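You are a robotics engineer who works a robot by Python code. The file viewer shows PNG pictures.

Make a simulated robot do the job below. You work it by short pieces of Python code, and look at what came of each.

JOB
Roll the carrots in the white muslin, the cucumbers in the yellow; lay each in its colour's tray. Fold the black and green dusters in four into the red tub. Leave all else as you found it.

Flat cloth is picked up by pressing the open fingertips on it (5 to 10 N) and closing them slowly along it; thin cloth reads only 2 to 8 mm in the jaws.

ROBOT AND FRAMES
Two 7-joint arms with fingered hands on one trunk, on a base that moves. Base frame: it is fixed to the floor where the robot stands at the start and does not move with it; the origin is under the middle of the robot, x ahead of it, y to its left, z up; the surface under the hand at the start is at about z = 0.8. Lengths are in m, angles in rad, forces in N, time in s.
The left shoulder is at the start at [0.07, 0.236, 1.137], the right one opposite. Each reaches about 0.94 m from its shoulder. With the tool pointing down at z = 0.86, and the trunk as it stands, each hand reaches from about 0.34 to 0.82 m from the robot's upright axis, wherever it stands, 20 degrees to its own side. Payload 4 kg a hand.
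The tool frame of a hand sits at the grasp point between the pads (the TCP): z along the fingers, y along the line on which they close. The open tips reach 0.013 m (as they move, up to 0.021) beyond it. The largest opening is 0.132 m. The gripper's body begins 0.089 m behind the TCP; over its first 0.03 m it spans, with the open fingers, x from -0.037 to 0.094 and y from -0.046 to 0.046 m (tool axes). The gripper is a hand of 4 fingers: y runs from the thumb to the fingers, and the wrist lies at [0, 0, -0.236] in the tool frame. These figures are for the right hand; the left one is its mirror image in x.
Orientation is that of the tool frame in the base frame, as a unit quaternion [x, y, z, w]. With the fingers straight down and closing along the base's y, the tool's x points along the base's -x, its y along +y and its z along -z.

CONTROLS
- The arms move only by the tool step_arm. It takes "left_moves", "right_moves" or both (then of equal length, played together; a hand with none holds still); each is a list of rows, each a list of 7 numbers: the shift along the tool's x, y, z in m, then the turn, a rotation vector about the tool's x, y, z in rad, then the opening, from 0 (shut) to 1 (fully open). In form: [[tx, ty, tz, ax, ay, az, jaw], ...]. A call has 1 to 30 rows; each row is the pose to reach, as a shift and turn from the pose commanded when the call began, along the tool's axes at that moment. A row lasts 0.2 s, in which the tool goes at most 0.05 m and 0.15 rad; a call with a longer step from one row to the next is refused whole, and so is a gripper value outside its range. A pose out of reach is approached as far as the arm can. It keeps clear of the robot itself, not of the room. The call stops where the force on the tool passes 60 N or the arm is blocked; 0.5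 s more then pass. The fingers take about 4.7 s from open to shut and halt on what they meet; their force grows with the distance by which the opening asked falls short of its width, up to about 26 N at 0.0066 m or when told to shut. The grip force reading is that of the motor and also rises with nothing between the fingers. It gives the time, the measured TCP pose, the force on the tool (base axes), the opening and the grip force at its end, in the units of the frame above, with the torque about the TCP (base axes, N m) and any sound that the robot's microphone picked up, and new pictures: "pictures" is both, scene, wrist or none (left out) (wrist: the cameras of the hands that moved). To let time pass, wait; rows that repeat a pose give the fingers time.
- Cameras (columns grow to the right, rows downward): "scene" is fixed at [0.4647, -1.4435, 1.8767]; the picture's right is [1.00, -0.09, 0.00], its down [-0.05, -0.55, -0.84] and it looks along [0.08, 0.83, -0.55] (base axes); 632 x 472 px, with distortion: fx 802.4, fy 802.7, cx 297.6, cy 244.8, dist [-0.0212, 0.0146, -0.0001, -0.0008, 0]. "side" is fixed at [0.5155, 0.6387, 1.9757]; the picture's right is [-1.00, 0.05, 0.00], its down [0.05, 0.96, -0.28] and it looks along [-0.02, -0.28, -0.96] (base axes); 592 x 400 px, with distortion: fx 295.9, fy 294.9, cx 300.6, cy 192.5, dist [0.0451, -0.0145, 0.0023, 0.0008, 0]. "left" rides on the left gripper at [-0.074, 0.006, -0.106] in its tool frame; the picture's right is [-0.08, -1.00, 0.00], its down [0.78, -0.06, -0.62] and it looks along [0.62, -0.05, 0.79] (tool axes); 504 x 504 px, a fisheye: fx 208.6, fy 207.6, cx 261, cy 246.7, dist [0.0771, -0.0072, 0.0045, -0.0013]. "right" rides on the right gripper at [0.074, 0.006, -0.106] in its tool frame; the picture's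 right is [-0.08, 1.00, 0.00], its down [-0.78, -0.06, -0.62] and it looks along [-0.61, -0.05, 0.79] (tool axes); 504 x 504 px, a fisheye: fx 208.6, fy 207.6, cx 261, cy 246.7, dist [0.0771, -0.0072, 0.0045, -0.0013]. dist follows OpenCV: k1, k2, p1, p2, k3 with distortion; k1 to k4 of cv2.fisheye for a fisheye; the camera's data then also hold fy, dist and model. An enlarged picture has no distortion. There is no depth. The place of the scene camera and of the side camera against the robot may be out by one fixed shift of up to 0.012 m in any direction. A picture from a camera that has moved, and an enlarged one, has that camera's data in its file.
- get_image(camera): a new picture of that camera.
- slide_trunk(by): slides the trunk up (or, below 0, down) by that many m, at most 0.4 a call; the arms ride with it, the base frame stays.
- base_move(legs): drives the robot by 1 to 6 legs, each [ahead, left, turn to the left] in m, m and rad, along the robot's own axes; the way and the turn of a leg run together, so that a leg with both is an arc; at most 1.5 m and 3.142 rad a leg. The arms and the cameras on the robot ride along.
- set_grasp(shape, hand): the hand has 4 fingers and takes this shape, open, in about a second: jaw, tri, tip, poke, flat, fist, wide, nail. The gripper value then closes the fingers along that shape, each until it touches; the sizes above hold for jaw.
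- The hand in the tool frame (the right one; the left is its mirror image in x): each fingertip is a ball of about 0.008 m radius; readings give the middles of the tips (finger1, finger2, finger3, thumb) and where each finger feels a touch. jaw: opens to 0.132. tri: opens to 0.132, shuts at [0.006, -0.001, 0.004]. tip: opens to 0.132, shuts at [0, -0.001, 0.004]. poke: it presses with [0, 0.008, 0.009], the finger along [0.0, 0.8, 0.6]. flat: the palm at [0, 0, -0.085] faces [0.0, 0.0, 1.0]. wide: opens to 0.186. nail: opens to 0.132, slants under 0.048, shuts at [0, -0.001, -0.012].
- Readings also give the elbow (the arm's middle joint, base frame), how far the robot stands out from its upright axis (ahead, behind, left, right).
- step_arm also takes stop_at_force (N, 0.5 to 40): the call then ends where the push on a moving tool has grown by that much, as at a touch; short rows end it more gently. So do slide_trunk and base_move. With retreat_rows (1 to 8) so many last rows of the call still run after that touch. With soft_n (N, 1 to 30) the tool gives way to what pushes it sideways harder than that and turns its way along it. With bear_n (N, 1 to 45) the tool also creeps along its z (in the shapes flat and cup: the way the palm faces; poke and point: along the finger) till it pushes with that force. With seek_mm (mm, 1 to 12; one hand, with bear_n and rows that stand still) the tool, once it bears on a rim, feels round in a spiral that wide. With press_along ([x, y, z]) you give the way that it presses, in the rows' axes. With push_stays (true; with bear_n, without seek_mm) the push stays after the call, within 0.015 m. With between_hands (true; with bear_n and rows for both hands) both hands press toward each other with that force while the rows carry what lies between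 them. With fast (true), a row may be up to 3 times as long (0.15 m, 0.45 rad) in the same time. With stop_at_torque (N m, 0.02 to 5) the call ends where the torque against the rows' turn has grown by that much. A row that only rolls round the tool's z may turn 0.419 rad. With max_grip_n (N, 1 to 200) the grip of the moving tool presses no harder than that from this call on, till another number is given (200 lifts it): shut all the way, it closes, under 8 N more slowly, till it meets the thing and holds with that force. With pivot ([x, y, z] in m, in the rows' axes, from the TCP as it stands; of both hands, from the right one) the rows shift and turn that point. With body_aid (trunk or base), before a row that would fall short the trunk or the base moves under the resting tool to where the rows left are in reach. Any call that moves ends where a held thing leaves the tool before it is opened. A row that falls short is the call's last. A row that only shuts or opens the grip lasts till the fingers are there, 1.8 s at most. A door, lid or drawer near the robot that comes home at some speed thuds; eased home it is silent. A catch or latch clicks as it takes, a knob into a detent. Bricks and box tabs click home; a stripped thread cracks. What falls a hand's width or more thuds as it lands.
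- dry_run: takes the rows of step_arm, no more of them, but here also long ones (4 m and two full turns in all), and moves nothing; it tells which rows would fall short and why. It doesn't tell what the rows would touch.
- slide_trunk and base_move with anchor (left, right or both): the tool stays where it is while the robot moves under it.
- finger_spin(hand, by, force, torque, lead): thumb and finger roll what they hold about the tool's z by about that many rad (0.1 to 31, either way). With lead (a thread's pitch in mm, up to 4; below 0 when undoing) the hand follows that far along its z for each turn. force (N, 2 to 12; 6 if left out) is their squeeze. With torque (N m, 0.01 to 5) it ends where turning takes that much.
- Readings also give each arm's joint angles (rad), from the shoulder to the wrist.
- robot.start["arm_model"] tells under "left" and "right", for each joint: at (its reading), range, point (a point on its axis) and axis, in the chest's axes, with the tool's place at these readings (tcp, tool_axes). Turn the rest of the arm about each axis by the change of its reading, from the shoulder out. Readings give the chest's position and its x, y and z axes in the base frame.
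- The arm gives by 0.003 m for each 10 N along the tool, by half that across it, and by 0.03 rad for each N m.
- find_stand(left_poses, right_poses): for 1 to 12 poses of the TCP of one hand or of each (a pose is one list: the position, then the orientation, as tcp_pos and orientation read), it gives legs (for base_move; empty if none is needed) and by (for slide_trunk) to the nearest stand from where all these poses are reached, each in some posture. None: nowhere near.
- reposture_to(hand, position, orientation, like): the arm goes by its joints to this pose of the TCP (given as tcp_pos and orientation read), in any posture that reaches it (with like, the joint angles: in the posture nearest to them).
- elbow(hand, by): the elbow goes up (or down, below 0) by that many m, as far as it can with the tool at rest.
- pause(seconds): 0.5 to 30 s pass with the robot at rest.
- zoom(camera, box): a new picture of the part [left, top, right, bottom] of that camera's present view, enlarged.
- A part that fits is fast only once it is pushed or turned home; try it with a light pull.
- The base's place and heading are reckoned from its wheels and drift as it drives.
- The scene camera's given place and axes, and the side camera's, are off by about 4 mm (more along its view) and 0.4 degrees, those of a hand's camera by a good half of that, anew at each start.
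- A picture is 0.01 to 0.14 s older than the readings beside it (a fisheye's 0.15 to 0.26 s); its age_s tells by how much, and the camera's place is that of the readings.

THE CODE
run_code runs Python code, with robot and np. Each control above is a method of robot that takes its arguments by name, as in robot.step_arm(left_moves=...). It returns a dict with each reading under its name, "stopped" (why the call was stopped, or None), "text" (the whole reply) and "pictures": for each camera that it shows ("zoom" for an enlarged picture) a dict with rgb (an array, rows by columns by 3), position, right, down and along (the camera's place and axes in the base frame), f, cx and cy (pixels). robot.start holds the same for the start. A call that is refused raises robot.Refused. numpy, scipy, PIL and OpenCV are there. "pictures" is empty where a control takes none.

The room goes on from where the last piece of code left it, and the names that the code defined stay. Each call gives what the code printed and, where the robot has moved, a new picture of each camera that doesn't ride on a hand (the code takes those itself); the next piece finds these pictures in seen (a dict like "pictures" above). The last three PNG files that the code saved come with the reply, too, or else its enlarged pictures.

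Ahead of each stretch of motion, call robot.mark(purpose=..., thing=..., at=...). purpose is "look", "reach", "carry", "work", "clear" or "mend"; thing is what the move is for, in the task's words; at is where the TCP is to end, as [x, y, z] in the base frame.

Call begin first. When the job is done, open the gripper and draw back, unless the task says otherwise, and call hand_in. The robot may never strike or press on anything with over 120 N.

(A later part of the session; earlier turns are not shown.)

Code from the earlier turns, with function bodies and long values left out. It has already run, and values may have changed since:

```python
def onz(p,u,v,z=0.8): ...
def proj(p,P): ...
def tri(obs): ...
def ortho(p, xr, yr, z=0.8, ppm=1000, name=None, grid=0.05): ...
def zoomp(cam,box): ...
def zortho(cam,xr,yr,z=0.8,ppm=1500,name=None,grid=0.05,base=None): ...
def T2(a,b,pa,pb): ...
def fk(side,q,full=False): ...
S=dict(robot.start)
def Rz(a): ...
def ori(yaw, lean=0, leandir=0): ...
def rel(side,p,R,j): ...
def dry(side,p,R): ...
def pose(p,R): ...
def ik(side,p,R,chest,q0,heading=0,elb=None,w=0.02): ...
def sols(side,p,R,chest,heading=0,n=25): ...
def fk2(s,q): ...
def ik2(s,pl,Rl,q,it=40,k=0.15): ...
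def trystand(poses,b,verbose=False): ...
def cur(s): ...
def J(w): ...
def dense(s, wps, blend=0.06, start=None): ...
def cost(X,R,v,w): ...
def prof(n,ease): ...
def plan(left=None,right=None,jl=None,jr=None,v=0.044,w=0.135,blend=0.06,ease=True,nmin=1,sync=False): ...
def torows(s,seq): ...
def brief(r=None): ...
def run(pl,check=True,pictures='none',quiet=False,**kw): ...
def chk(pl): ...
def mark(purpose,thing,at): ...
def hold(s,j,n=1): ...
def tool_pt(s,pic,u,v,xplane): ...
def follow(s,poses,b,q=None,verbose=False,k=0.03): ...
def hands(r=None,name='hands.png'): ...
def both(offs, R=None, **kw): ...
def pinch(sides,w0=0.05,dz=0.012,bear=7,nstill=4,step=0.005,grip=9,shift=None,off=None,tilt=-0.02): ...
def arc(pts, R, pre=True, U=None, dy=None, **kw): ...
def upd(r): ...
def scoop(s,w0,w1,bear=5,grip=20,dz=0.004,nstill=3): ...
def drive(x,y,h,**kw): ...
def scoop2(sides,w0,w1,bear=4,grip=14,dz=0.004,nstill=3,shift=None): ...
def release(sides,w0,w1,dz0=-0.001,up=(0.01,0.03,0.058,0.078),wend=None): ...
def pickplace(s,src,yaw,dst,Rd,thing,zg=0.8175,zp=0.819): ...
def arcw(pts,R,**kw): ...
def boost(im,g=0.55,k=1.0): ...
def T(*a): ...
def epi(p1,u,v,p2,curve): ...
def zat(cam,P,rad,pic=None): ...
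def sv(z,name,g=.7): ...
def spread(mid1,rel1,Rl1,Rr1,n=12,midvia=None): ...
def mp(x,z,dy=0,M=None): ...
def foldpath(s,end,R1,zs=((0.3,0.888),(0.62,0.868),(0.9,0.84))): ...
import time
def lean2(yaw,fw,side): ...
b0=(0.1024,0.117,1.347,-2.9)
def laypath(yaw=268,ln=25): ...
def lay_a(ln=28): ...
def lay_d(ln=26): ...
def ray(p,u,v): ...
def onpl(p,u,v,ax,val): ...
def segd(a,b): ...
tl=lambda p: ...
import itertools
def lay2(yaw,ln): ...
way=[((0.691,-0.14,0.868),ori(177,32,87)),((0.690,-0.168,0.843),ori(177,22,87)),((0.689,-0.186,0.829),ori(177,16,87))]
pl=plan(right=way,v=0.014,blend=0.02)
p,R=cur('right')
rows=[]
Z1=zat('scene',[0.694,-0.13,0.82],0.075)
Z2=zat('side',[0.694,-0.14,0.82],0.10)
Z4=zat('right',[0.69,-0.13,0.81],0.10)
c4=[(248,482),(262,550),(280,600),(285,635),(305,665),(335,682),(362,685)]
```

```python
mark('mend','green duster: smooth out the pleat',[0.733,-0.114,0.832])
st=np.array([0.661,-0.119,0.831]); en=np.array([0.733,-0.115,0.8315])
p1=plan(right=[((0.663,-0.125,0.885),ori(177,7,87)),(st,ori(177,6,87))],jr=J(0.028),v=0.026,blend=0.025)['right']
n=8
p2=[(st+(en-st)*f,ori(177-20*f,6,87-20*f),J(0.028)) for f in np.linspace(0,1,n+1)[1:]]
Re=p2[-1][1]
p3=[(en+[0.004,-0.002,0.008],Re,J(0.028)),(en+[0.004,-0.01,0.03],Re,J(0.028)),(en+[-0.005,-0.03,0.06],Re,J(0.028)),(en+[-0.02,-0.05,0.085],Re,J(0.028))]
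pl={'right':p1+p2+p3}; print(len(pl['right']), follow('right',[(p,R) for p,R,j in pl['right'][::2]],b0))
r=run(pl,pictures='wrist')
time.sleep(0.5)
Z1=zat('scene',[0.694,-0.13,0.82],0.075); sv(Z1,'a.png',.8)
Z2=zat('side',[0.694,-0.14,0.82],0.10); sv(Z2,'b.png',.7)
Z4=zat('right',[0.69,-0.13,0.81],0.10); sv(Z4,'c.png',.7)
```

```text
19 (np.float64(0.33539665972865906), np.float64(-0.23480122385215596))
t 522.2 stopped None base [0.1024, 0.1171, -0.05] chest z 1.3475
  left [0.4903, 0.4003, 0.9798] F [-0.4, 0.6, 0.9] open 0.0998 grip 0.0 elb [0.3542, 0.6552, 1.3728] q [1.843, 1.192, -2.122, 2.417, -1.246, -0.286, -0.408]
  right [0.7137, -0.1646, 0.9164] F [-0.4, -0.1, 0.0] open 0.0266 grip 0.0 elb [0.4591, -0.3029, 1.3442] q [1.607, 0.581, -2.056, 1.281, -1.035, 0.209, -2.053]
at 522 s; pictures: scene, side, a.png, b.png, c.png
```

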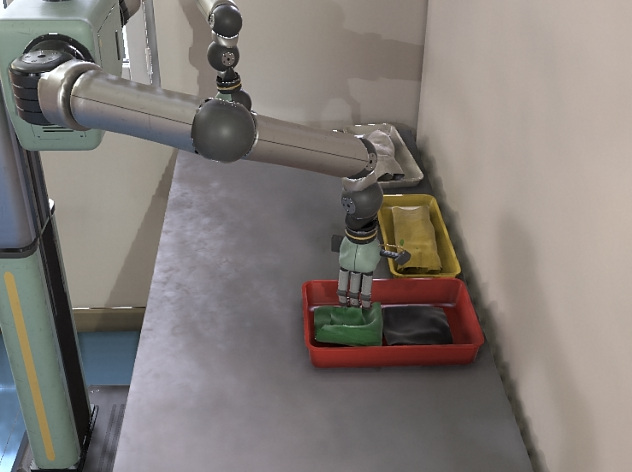

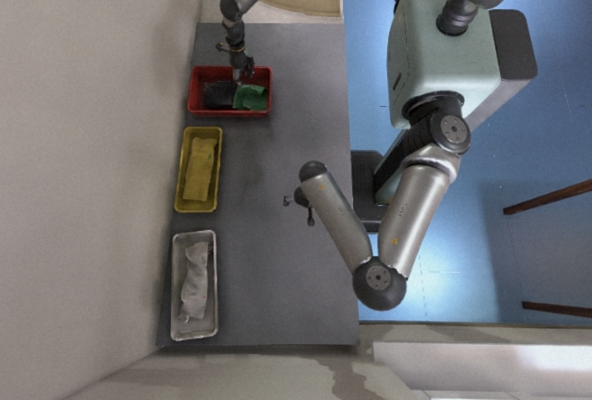

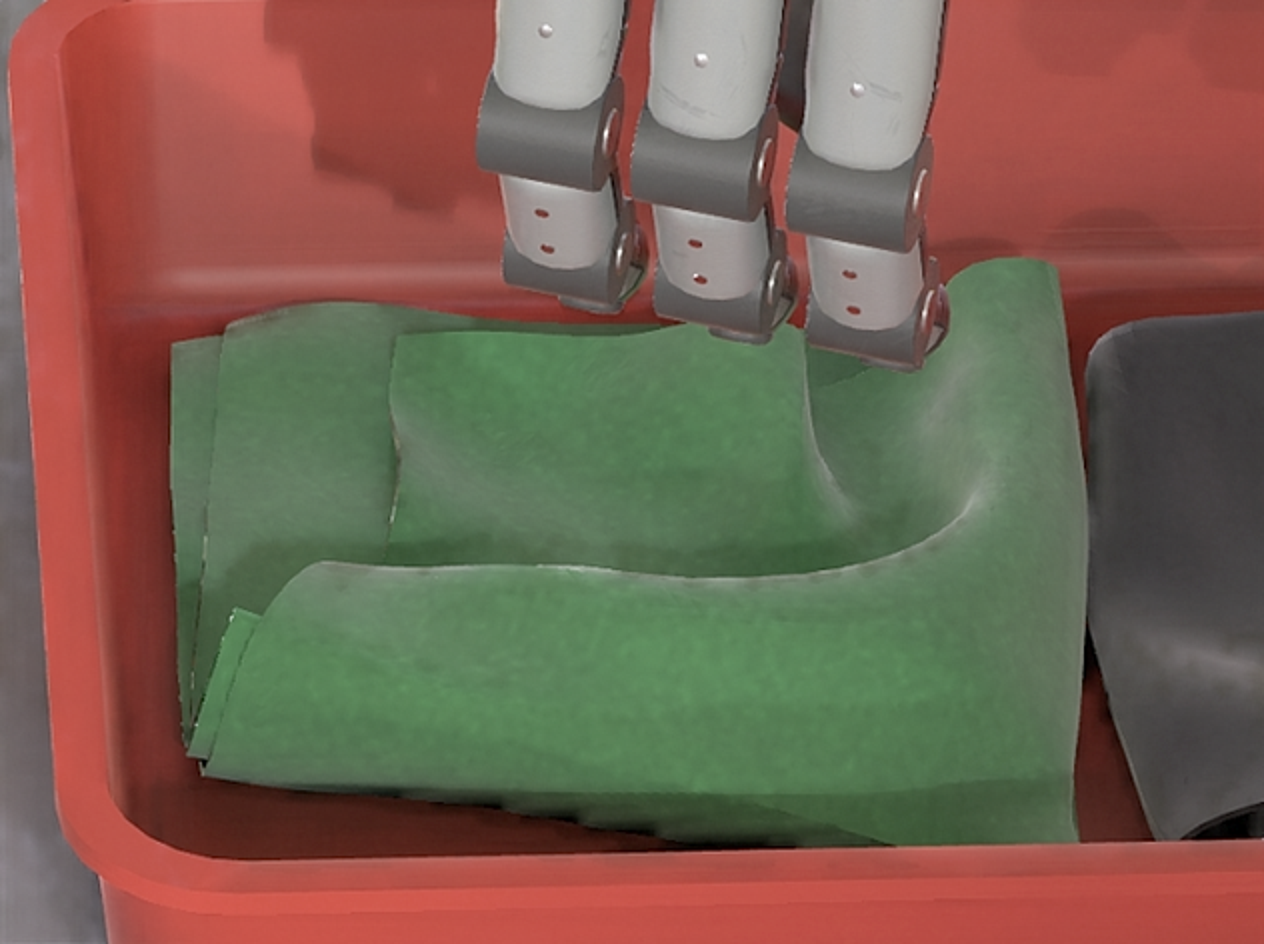

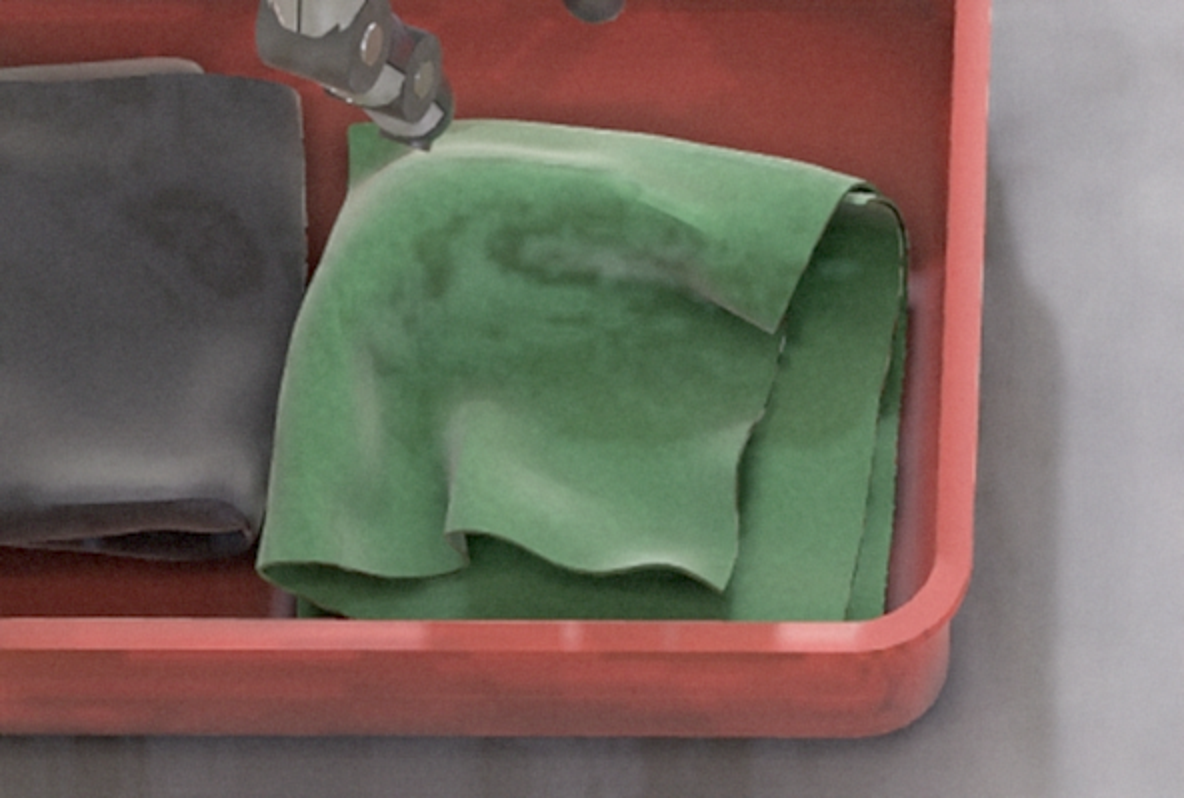

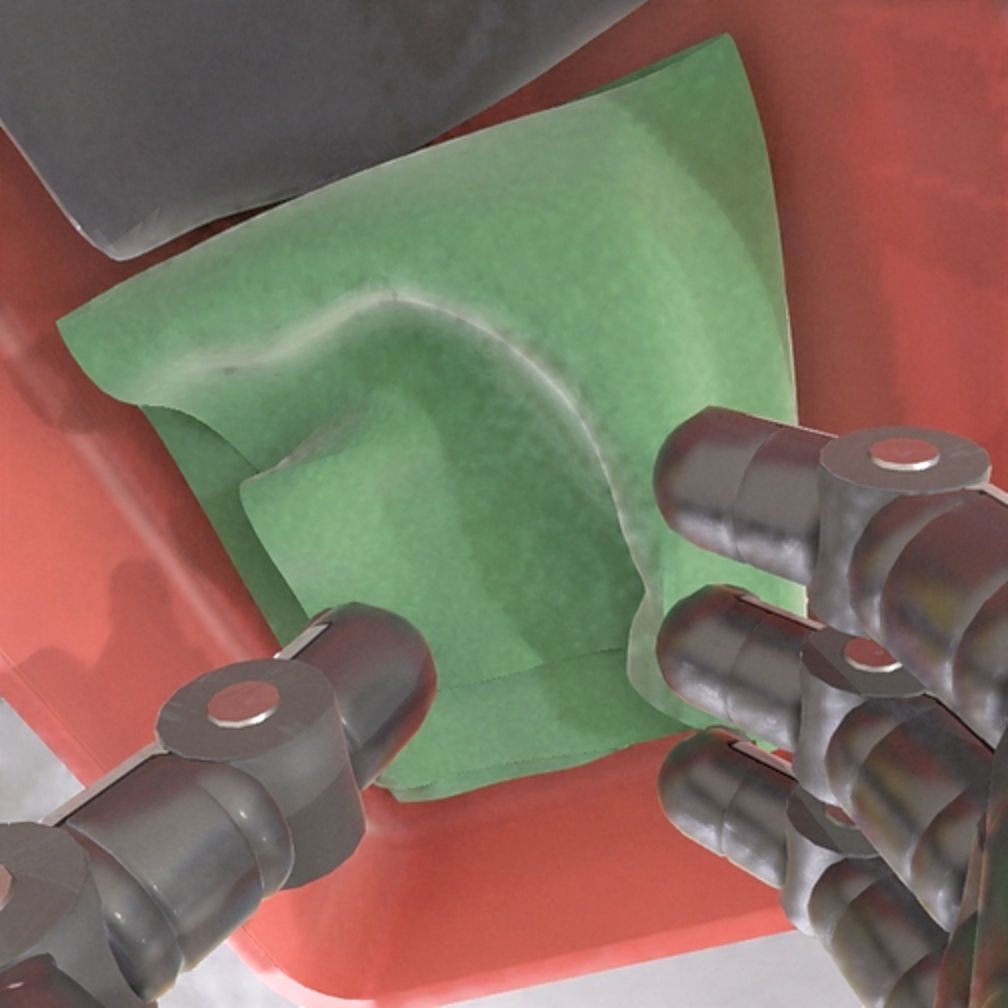

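```python
def PZ(p,R): return [float(v) for v in np.r_[p,R.as_quat()]]
for ln in(20,28,35):
    ps=[PZ(p,R) for p,R in lay2(-93,ln)]
    r_=robot.find_stand(right_poses=ps); print(ln,r_['text'][:400])
for x in(0.85,0.92,1.0):
    r_=robot.find_stand(right_poses=[PZ((x,-0.15,0.9),ori(87,25,177))],left_poses=[PZ((x,0.35,0.9),ori(87,25,177))]); print(x,r_['text'][:400])
print(robot.start['text'][:3000])
```

```text
20 legs: [[0.15, 0.0, 0.0]]
by: -0.1
28 legs: [[0.15, 0.0, 0.0]]
by: -0.2
35 legs: [[0.15, 0.0, 0.0]]
by: -0.2
0.85 legs: None
by: None
0.92 legs: None
by: None
1.0 legs: None
by: None
time: 0.0
left_tcp_pos: [0.3791, 0.4115, 0.9608]
left_orientation: [0.001, 1.0, -0.002, 0.0]
left_ft_force: [0.0, 0.0, 0.0]
left_ft_torque: [0.0, 0.0, 0.0]
left_opening: 0.1318
left_gripper_force: 0.1
left_shape: jaw
left_fingertips: [[-0.0233, 0.0741, 0.0052], [0.0001, 0.0739, 0.0054], [0.0231, 0.0741, 0.0049], [-0.0004, -0.0764, 0.004]]
left_joint angles: [-0.031, 2.246, 0.059, 2.224, -1.126, 0.529, -2.337]
left_elbow: [0.1081, 0.505, 1.355]
right_tcp_pos: [0.5573, 0.0439, 0.95]
right_orientation: [0.002, 1.0, -0.004, -0.003]
right_ft_force: [0.0, 0.0, 0.0]
right_ft_torque: [0.0, 0.0, 0.0]
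right_opening: 0.1318
right_gripper_force: 0.1
right_shape: jaw
right_fingertips: [[0.0232, 0.0741, 0.0049], [-0.0008, 0.0741, 0.0055], [-0.023, 0.0745, 0.0049], [0.0, -0.0755, 0.0041]]
right_joint angles: [2.135, -0.065, -2.059, 1.319, -1.208, 0.674, 1.372]
right_elbow: [0.369, -0.1851, 1.3091]
trunk travel left (down, up): [-0.616, 0.324]
robot x, y, heading: [-0.0013, -0.0009, 0.002]
stands out: [0.61, 0.29, 0.59, 0.3]
chest position: [0.0033, 0.0021, 1.1368]
chest axes: [[1.0, 0.0, -0.0031], [0.0, 1.0, -0.0018], [0.0031, 0.0018, 1.0]]
at 522 s; pictures: scene, side
```

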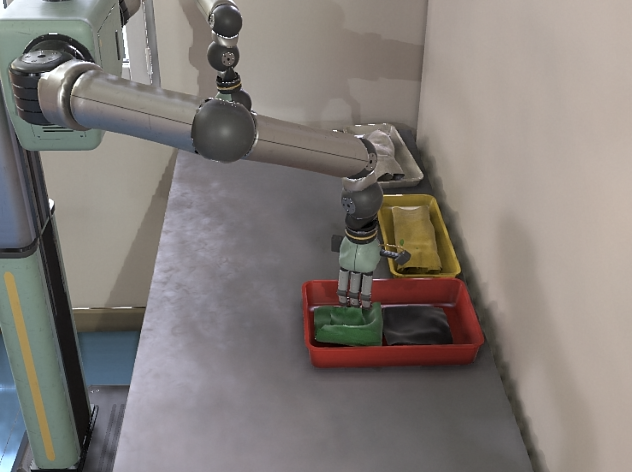

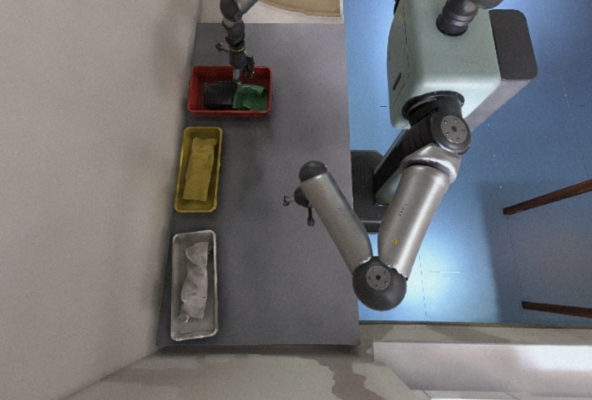

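```python
def sh(p,d): q=dict(p); q['position']=np.array(p['position'])+d; return q
Z2s=sh(Z2,np.array([0.004,0.014,0]))
print('tub check',T((sh(Z1,np.array([0,0,0])),171,343),(Z4,400,802)))
print('corner',T((Z2s,725,589),(Z1,394,336)))
print('small flute',T((Z2s,447,531),(Z4,241,485)),T((Z2s,447,531),(Z1,800,330)))
print('joined end',T((Z2s,258,568),(Z4,57,322)),T((Z2s,258,568),(Z1,1055,265)))
print('wave tip',T((Z2s,772,332),(Z1,322,562)),T((Z2s,772,332),(Z4,630,680)))
print('edge',epi(Z2s,740,470,Z1,[(394,336),(390,400),(399,445),(390,530),(385,560)]),epi(Z2s,760,415,Z1,[(394,336),(390,400),(399,445),(390,530),(385,560)]))
print('end edge',epi(Z2s,660,563,Z1,[(394,336),(500,332),(620,336),(700,322)]),epi(Z2s,590,572,Z1,[(394,336),(500,332),(620,336),(700,322)]))
Zl=zat('left',[0.68,-0.11,0.82],0.08); sv(Zl,'a.png',0.6)
for bx,by,cz_,ln in itertools.product((0.22,0.25),(0.117,0.19),(1.347,1.26),(26,34)):
    b=(bx,by,cz_,-3)
    pre=[(np.array([0.7,0.1,0.95]),ori(87)),(np.array([0.7,0.15,0.95]),ori(0)),(np.array([0.66,0.0,0.98]),ori(-50))]
    print(b,ln,round(float(follow('right',pre+lay2(-93,ln)[:-1]+[((0.737,-0.152,0.84),ori(-93,ln,177))],b)[0]),3))
```

```text
tub check (array([ 0.627, -0.054,  0.794]), [0.0011499848974478543, 0.0011499848974478209])
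corner (array([ 0.666, -0.079,  0.812]), [0.004459604957797354, 0.0044596049577972415])
small flute (array([ 0.734, -0.091,  0.825]), [0.0002341879589118507, 0.0002341879589116586]) (array([ 0.73 , -0.093,  0.82 ]), [0.004416265309741423, 0.0044162653097413575])
joined end (array([ 0.776, -0.081,  0.829]), [0.0005332145046138273, 0.0005332145046140454]) (array([ 0.774, -0.084,  0.823]), [0.004587586644859448, 0.00458758664485954])
wave tip (array([ 0.65 , -0.144,  0.819]), [0.007790261249895215, 0.007790261249895154]) (array([ 0.657, -0.143,  0.822]), [0.0006105540539321248, 0.0006105540539319898])
edge (array([ 0.661, -0.101,  0.829]), 0.0029, array([394., 336.])) (array([ 0.658, -0.11 ,  0.836]), 0.0007, array([394., 336.]))
end edge (array([ 0.685, -0.086,  0.815]), 0.0001, array([545.262, 333.509])) (array([ 0.702, -0.085,  0.814]), 0.0, array([645.23 , 331.585]))
(0.22, 0.117, 1.347, -3) 26 0.154
(0.22, 0.117, 1.347, -3) 34 -0.077
(0.22, 0.117, 1.26, -3) 26 0.156
(0.22, 0.117, 1.26, -3) 34 -0.053
(0.22, 0.19, 1.347, -3) 26 0.117
(0.22, 0.19, 1.347, -3) 34 -0.105
(0.22, 0.19, 1.26, -3) 26 0.105
(0.22, 0.19, 1.26, -3) 34 -0.093
(0.25, 0.117, 1.347, -3) 26 0.182
(0.25, 0.117, 1.347, -3) 34 -0.016
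(0.25, 0.117, 1.26, -3) 26 0.155
(0.25, 0.117, 1.26, -3) 34 0.09
(0.25, 0.19, 1.347, -3) 26 0.147
(0.25, 0.19, 1.347, -3) 34 -0.058
(0.25, 0.19, 1.26, -3) 26 0.094
(0.25, 0.19, 1.26, -3) 34 0.01
at 522 s; pictures: a.png
```

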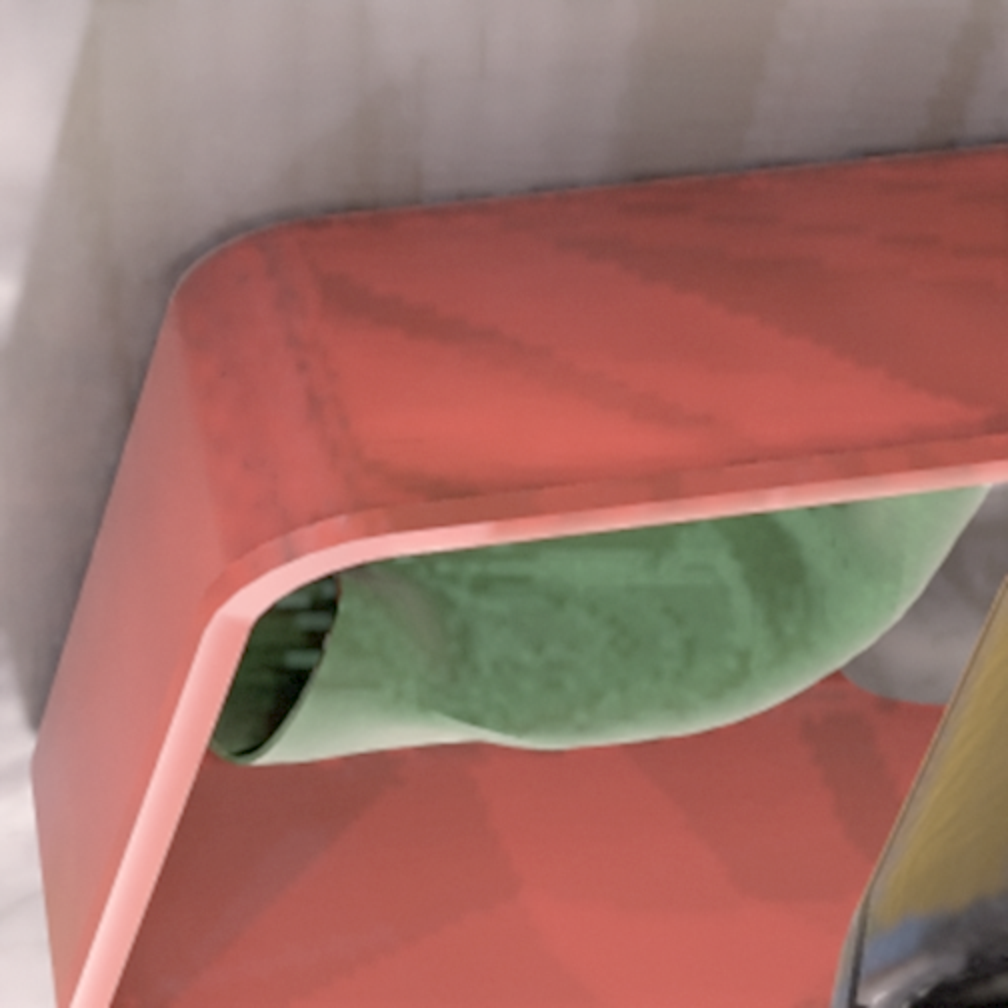

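```python
RP=ori(-3); tgt=np.array([0.686,-0.116,0.842])
mark('mend','green duster: take it by its top corner',list(tgt))
way=[((0.695,-0.135,0.915),ori(75)),((0.687,-0.118,0.885),RP),(tgt,RP)]
print(follow('right',way,b0))
# a pure roll may turn faster than other rows
p0,R0=cur('right')
seq=[]
pl=plan(right=way,jr=J(0.029),w=0.14,blend=0.03); print(len(pl['right']))
r=run(pl,pictures='wrist')
Z4=zat('right',[0.685,-0.11,0.815],0.07); sv(Z4,'a.png',.7)
ortho(Z4,(0.62,0.76),(-0.18,-0.04),0.818,5000,'b.png')
Z2=zat('side',[0.69,-0.12,0.82],0.08); sv(Z2,'c.png',.7)
print(cur('right')[0]+cur('right')[1].apply(S['right_fingertips']))
```

```text
(np.float64(0.251093432106996), np.float64(-0.25773065726559796))
23
t 527.3 stopped None base [0.1024, 0.1171, -0.05] chest z 1.3474
  left [0.4895, 0.4001, 0.9801] F [-0.4, 0.6, 0.5] open 0.0998 grip 0.1 elb [0.3542, 0.6552, 1.3728] q [1.843, 1.192, -2.122, 2.419, -1.248, -0.286, -0.407]
  right [0.6854, -0.1167, 0.8417] F [-0.2, -0.1, -0.1] open 0.0271 grip 0.1 elb [0.463, -0.2671, 1.2499] q [1.274, 0.476, -1.672, 1.164, -1.248, -0.152, 0.679]
[[ 0.664 -0.093  0.837]
 [ 0.686 -0.094  0.836]
 [ 0.71  -0.096  0.836]
 [ 0.684 -0.141  0.837]]
at 527 s; pictures: scene, side, a.png, b.png, c.png
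```

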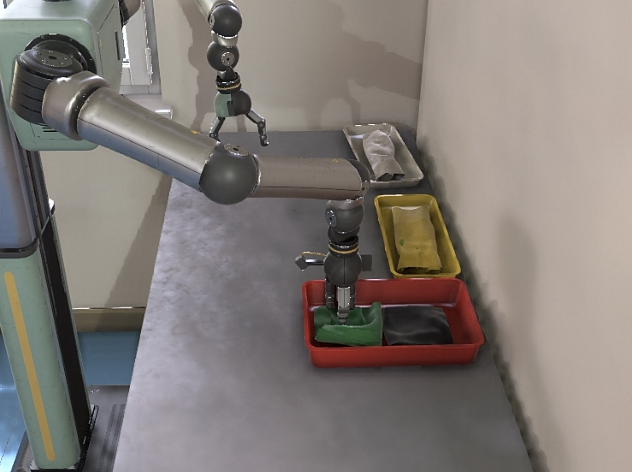

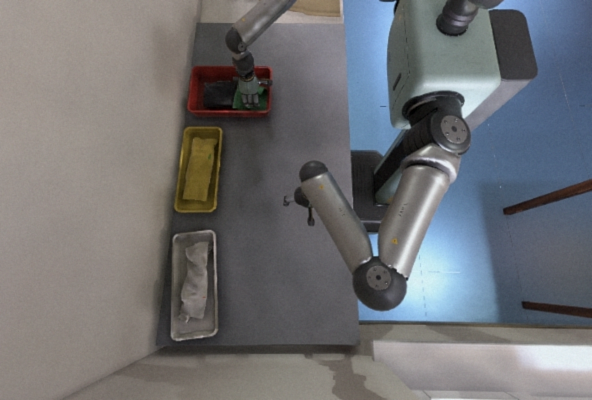

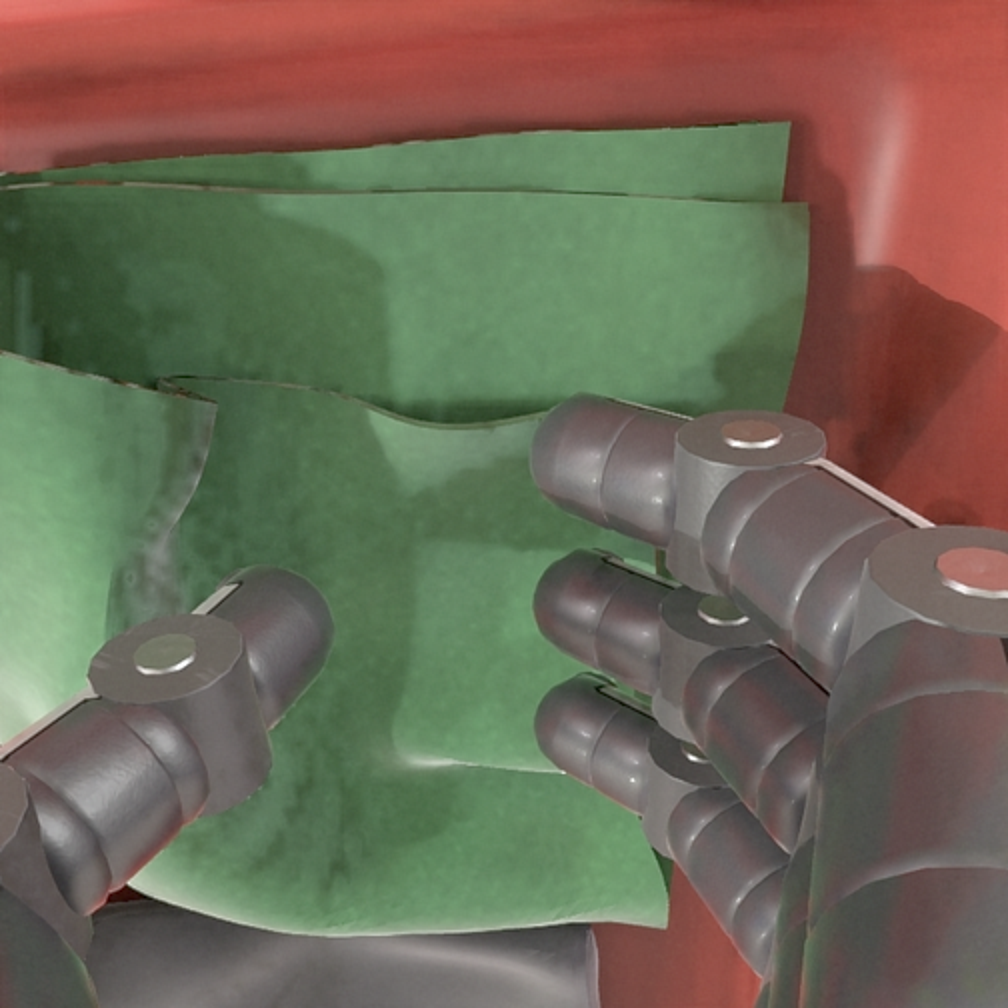

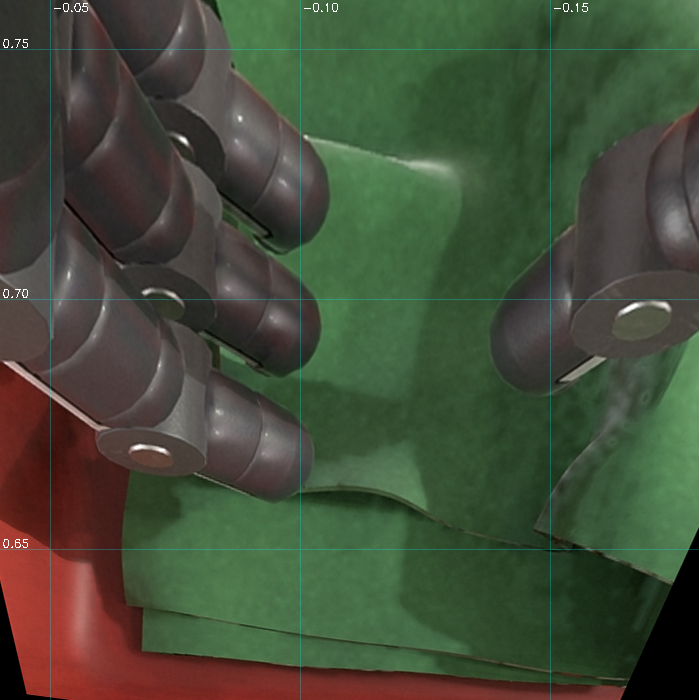

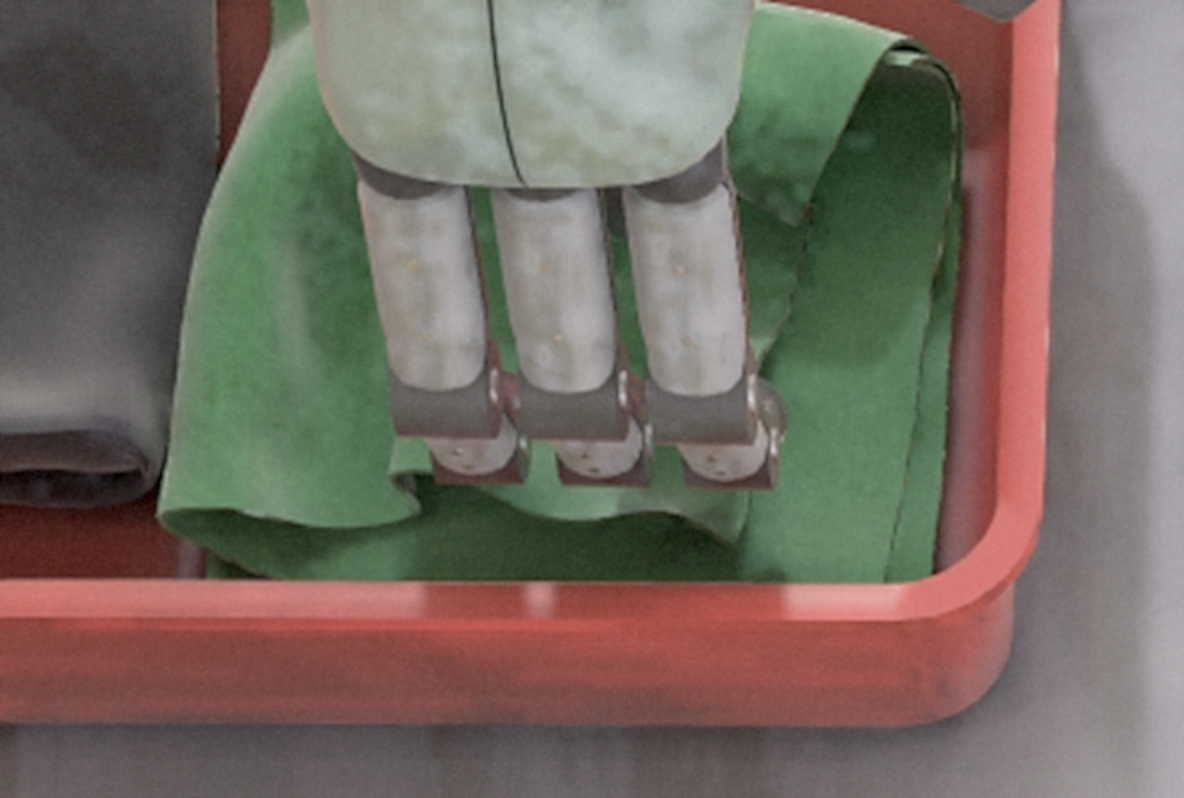

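```python
r=pinch(['right'],w0=0.027,dz=0.017,bear=4.5,nstill=4,shift={'right':0.012},off={'right':(0.003,0.003)})
Z4=zat('right',[0.685,-0.10,0.82],0.06); sv(Z4,'a.png',.7)
Z1=zat('scene',[0.685,-0.11,0.82],0.06); sv(Z1,'b.png',.8)
Z2=zat('side',[0.69,-0.12,0.82],0.08); sv(Z2,'c.png',.7)
```

```text
t 530.0 stopped None base [0.1024, 0.1171, -0.05] chest z 1.3475
  left [0.4893, 0.4004, 0.9801] F [-0.3, 0.5, 0.7] open 0.0998 grip 0.1 elb [0.3542, 0.6552, 1.3728] q [1.843, 1.192, -2.122, 2.417, -1.246, -0.286, -0.408]
  right [0.6832, -0.1016, 0.8223] F [-0.5, 0.2, 4.7] open 0.0106 grip 9.4 elb [0.4628, -0.2572, 1.2379] q [1.237, 0.445, -1.67, 1.127, -1.208, -0.157, 0.667]
right [[0.0229, 0.01, 0.0038], [-0.0005, 0.0102, 0.0041], [-0.023, 0.0092, 0.0033], [0.001, -0.0089, 0.0008]]
at 530 s; pictures: scene, side, a.png, b.png, c.png
```

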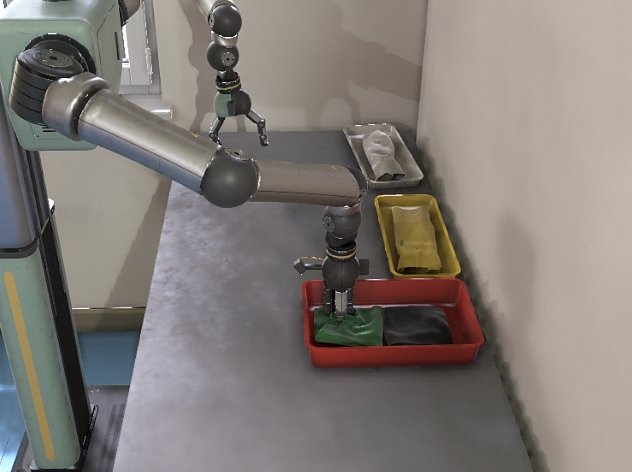

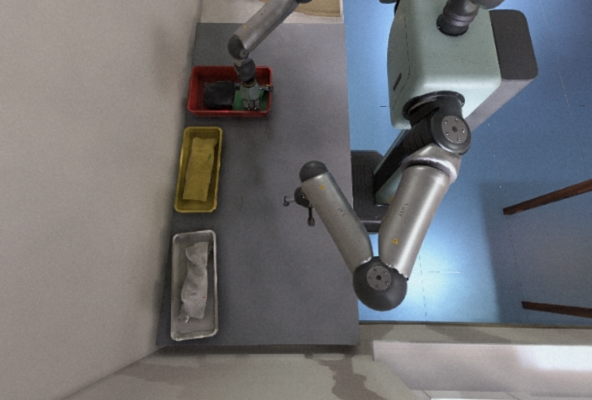

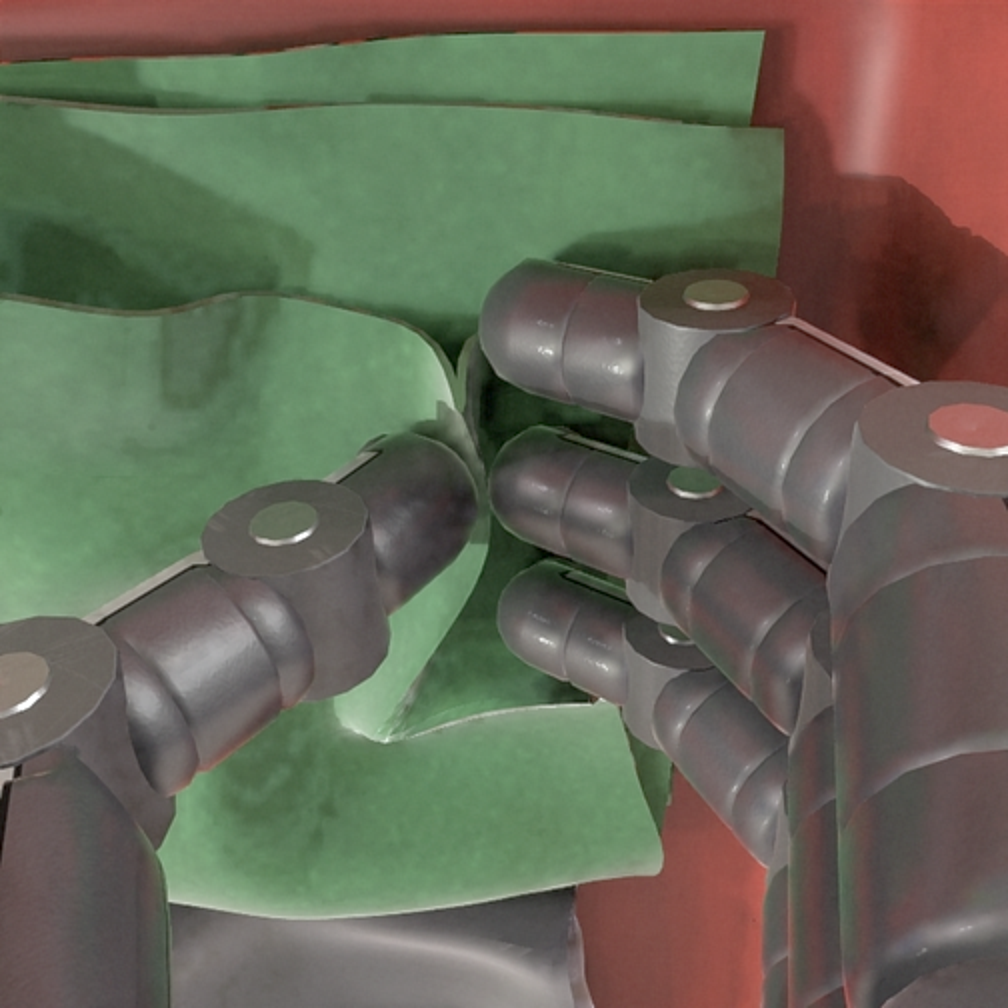

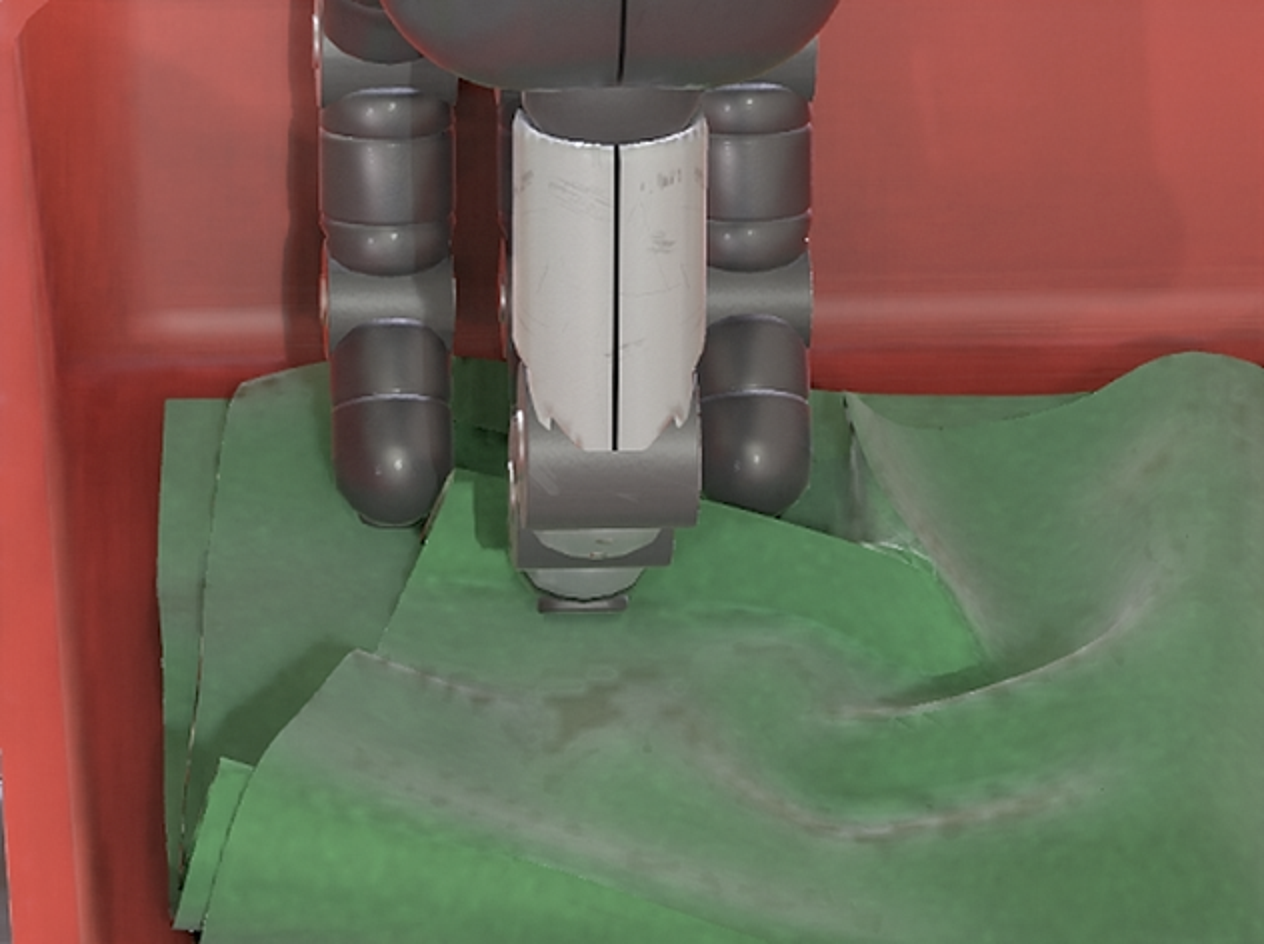

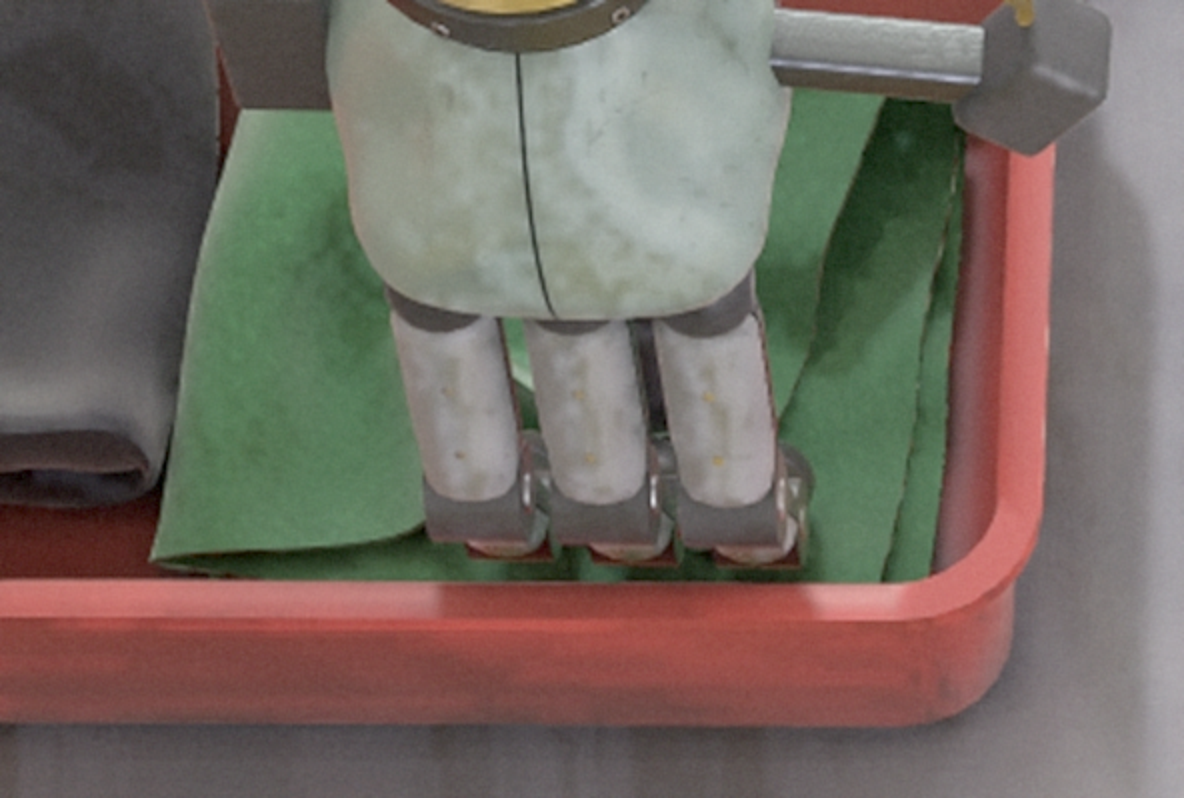

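```python
p,R=cur('right'); R=ori(-3)
mark('mend','green duster: draw the top corner into place',[0.657,-0.101,0.835])
seq=[(p+[0,0,0.003],R,0.0),(p+[-0.002,0,0.008],R,0.0),(p+[-0.009,0,0.012],R,0.0),(p+[-0.018,0,0.013],R,0.0),(p+[-0.026,0,0.013],R,0.0)]
r=run({'right':seq},pictures='wrist'); print(S['right_fingertips'])
Z4=zat('right',[0.685,-0.12,0.82],0.09); sv(Z4,'a.png',.7)
Z1=zat('scene',[0.695,-0.13,0.82],0.07); sv(Z1,'b.png',.8)
Z2=zat('side',[0.69,-0.13,0.82],0.09); sv(Z2,'c.png',.7)
```

```text
t 531.6 stopped None base [0.1024, 0.1171, -0.05] chest z 1.3473
  left [0.4896, 0.4002, 0.9801] F [-0.3, 0.5, 0.8] open 0.0998 grip 0.1 elb [0.3542, 0.6552, 1.3728] q [1.843, 1.192, -2.122, 2.419, -1.248, -0.286, -0.408]
  right [0.6573, -0.1015, 0.8341] F [-0.4, -0.4, -0.2] open 0.0072 grip 9.3 elb [0.4529, -0.2791, 1.241] q [1.236, 0.515, -1.649, 1.293, -1.25, -0.211, 0.763]
[[0.0227, 0.0071, 0.0035], [-0.0005, 0.0102, 0.0041], [-0.0235, 0.0065, 0.0037], [-0.0003, -0.007, 0.0006]]
at 532 s; pictures: scene, side, a.png, b.png, c.png
```

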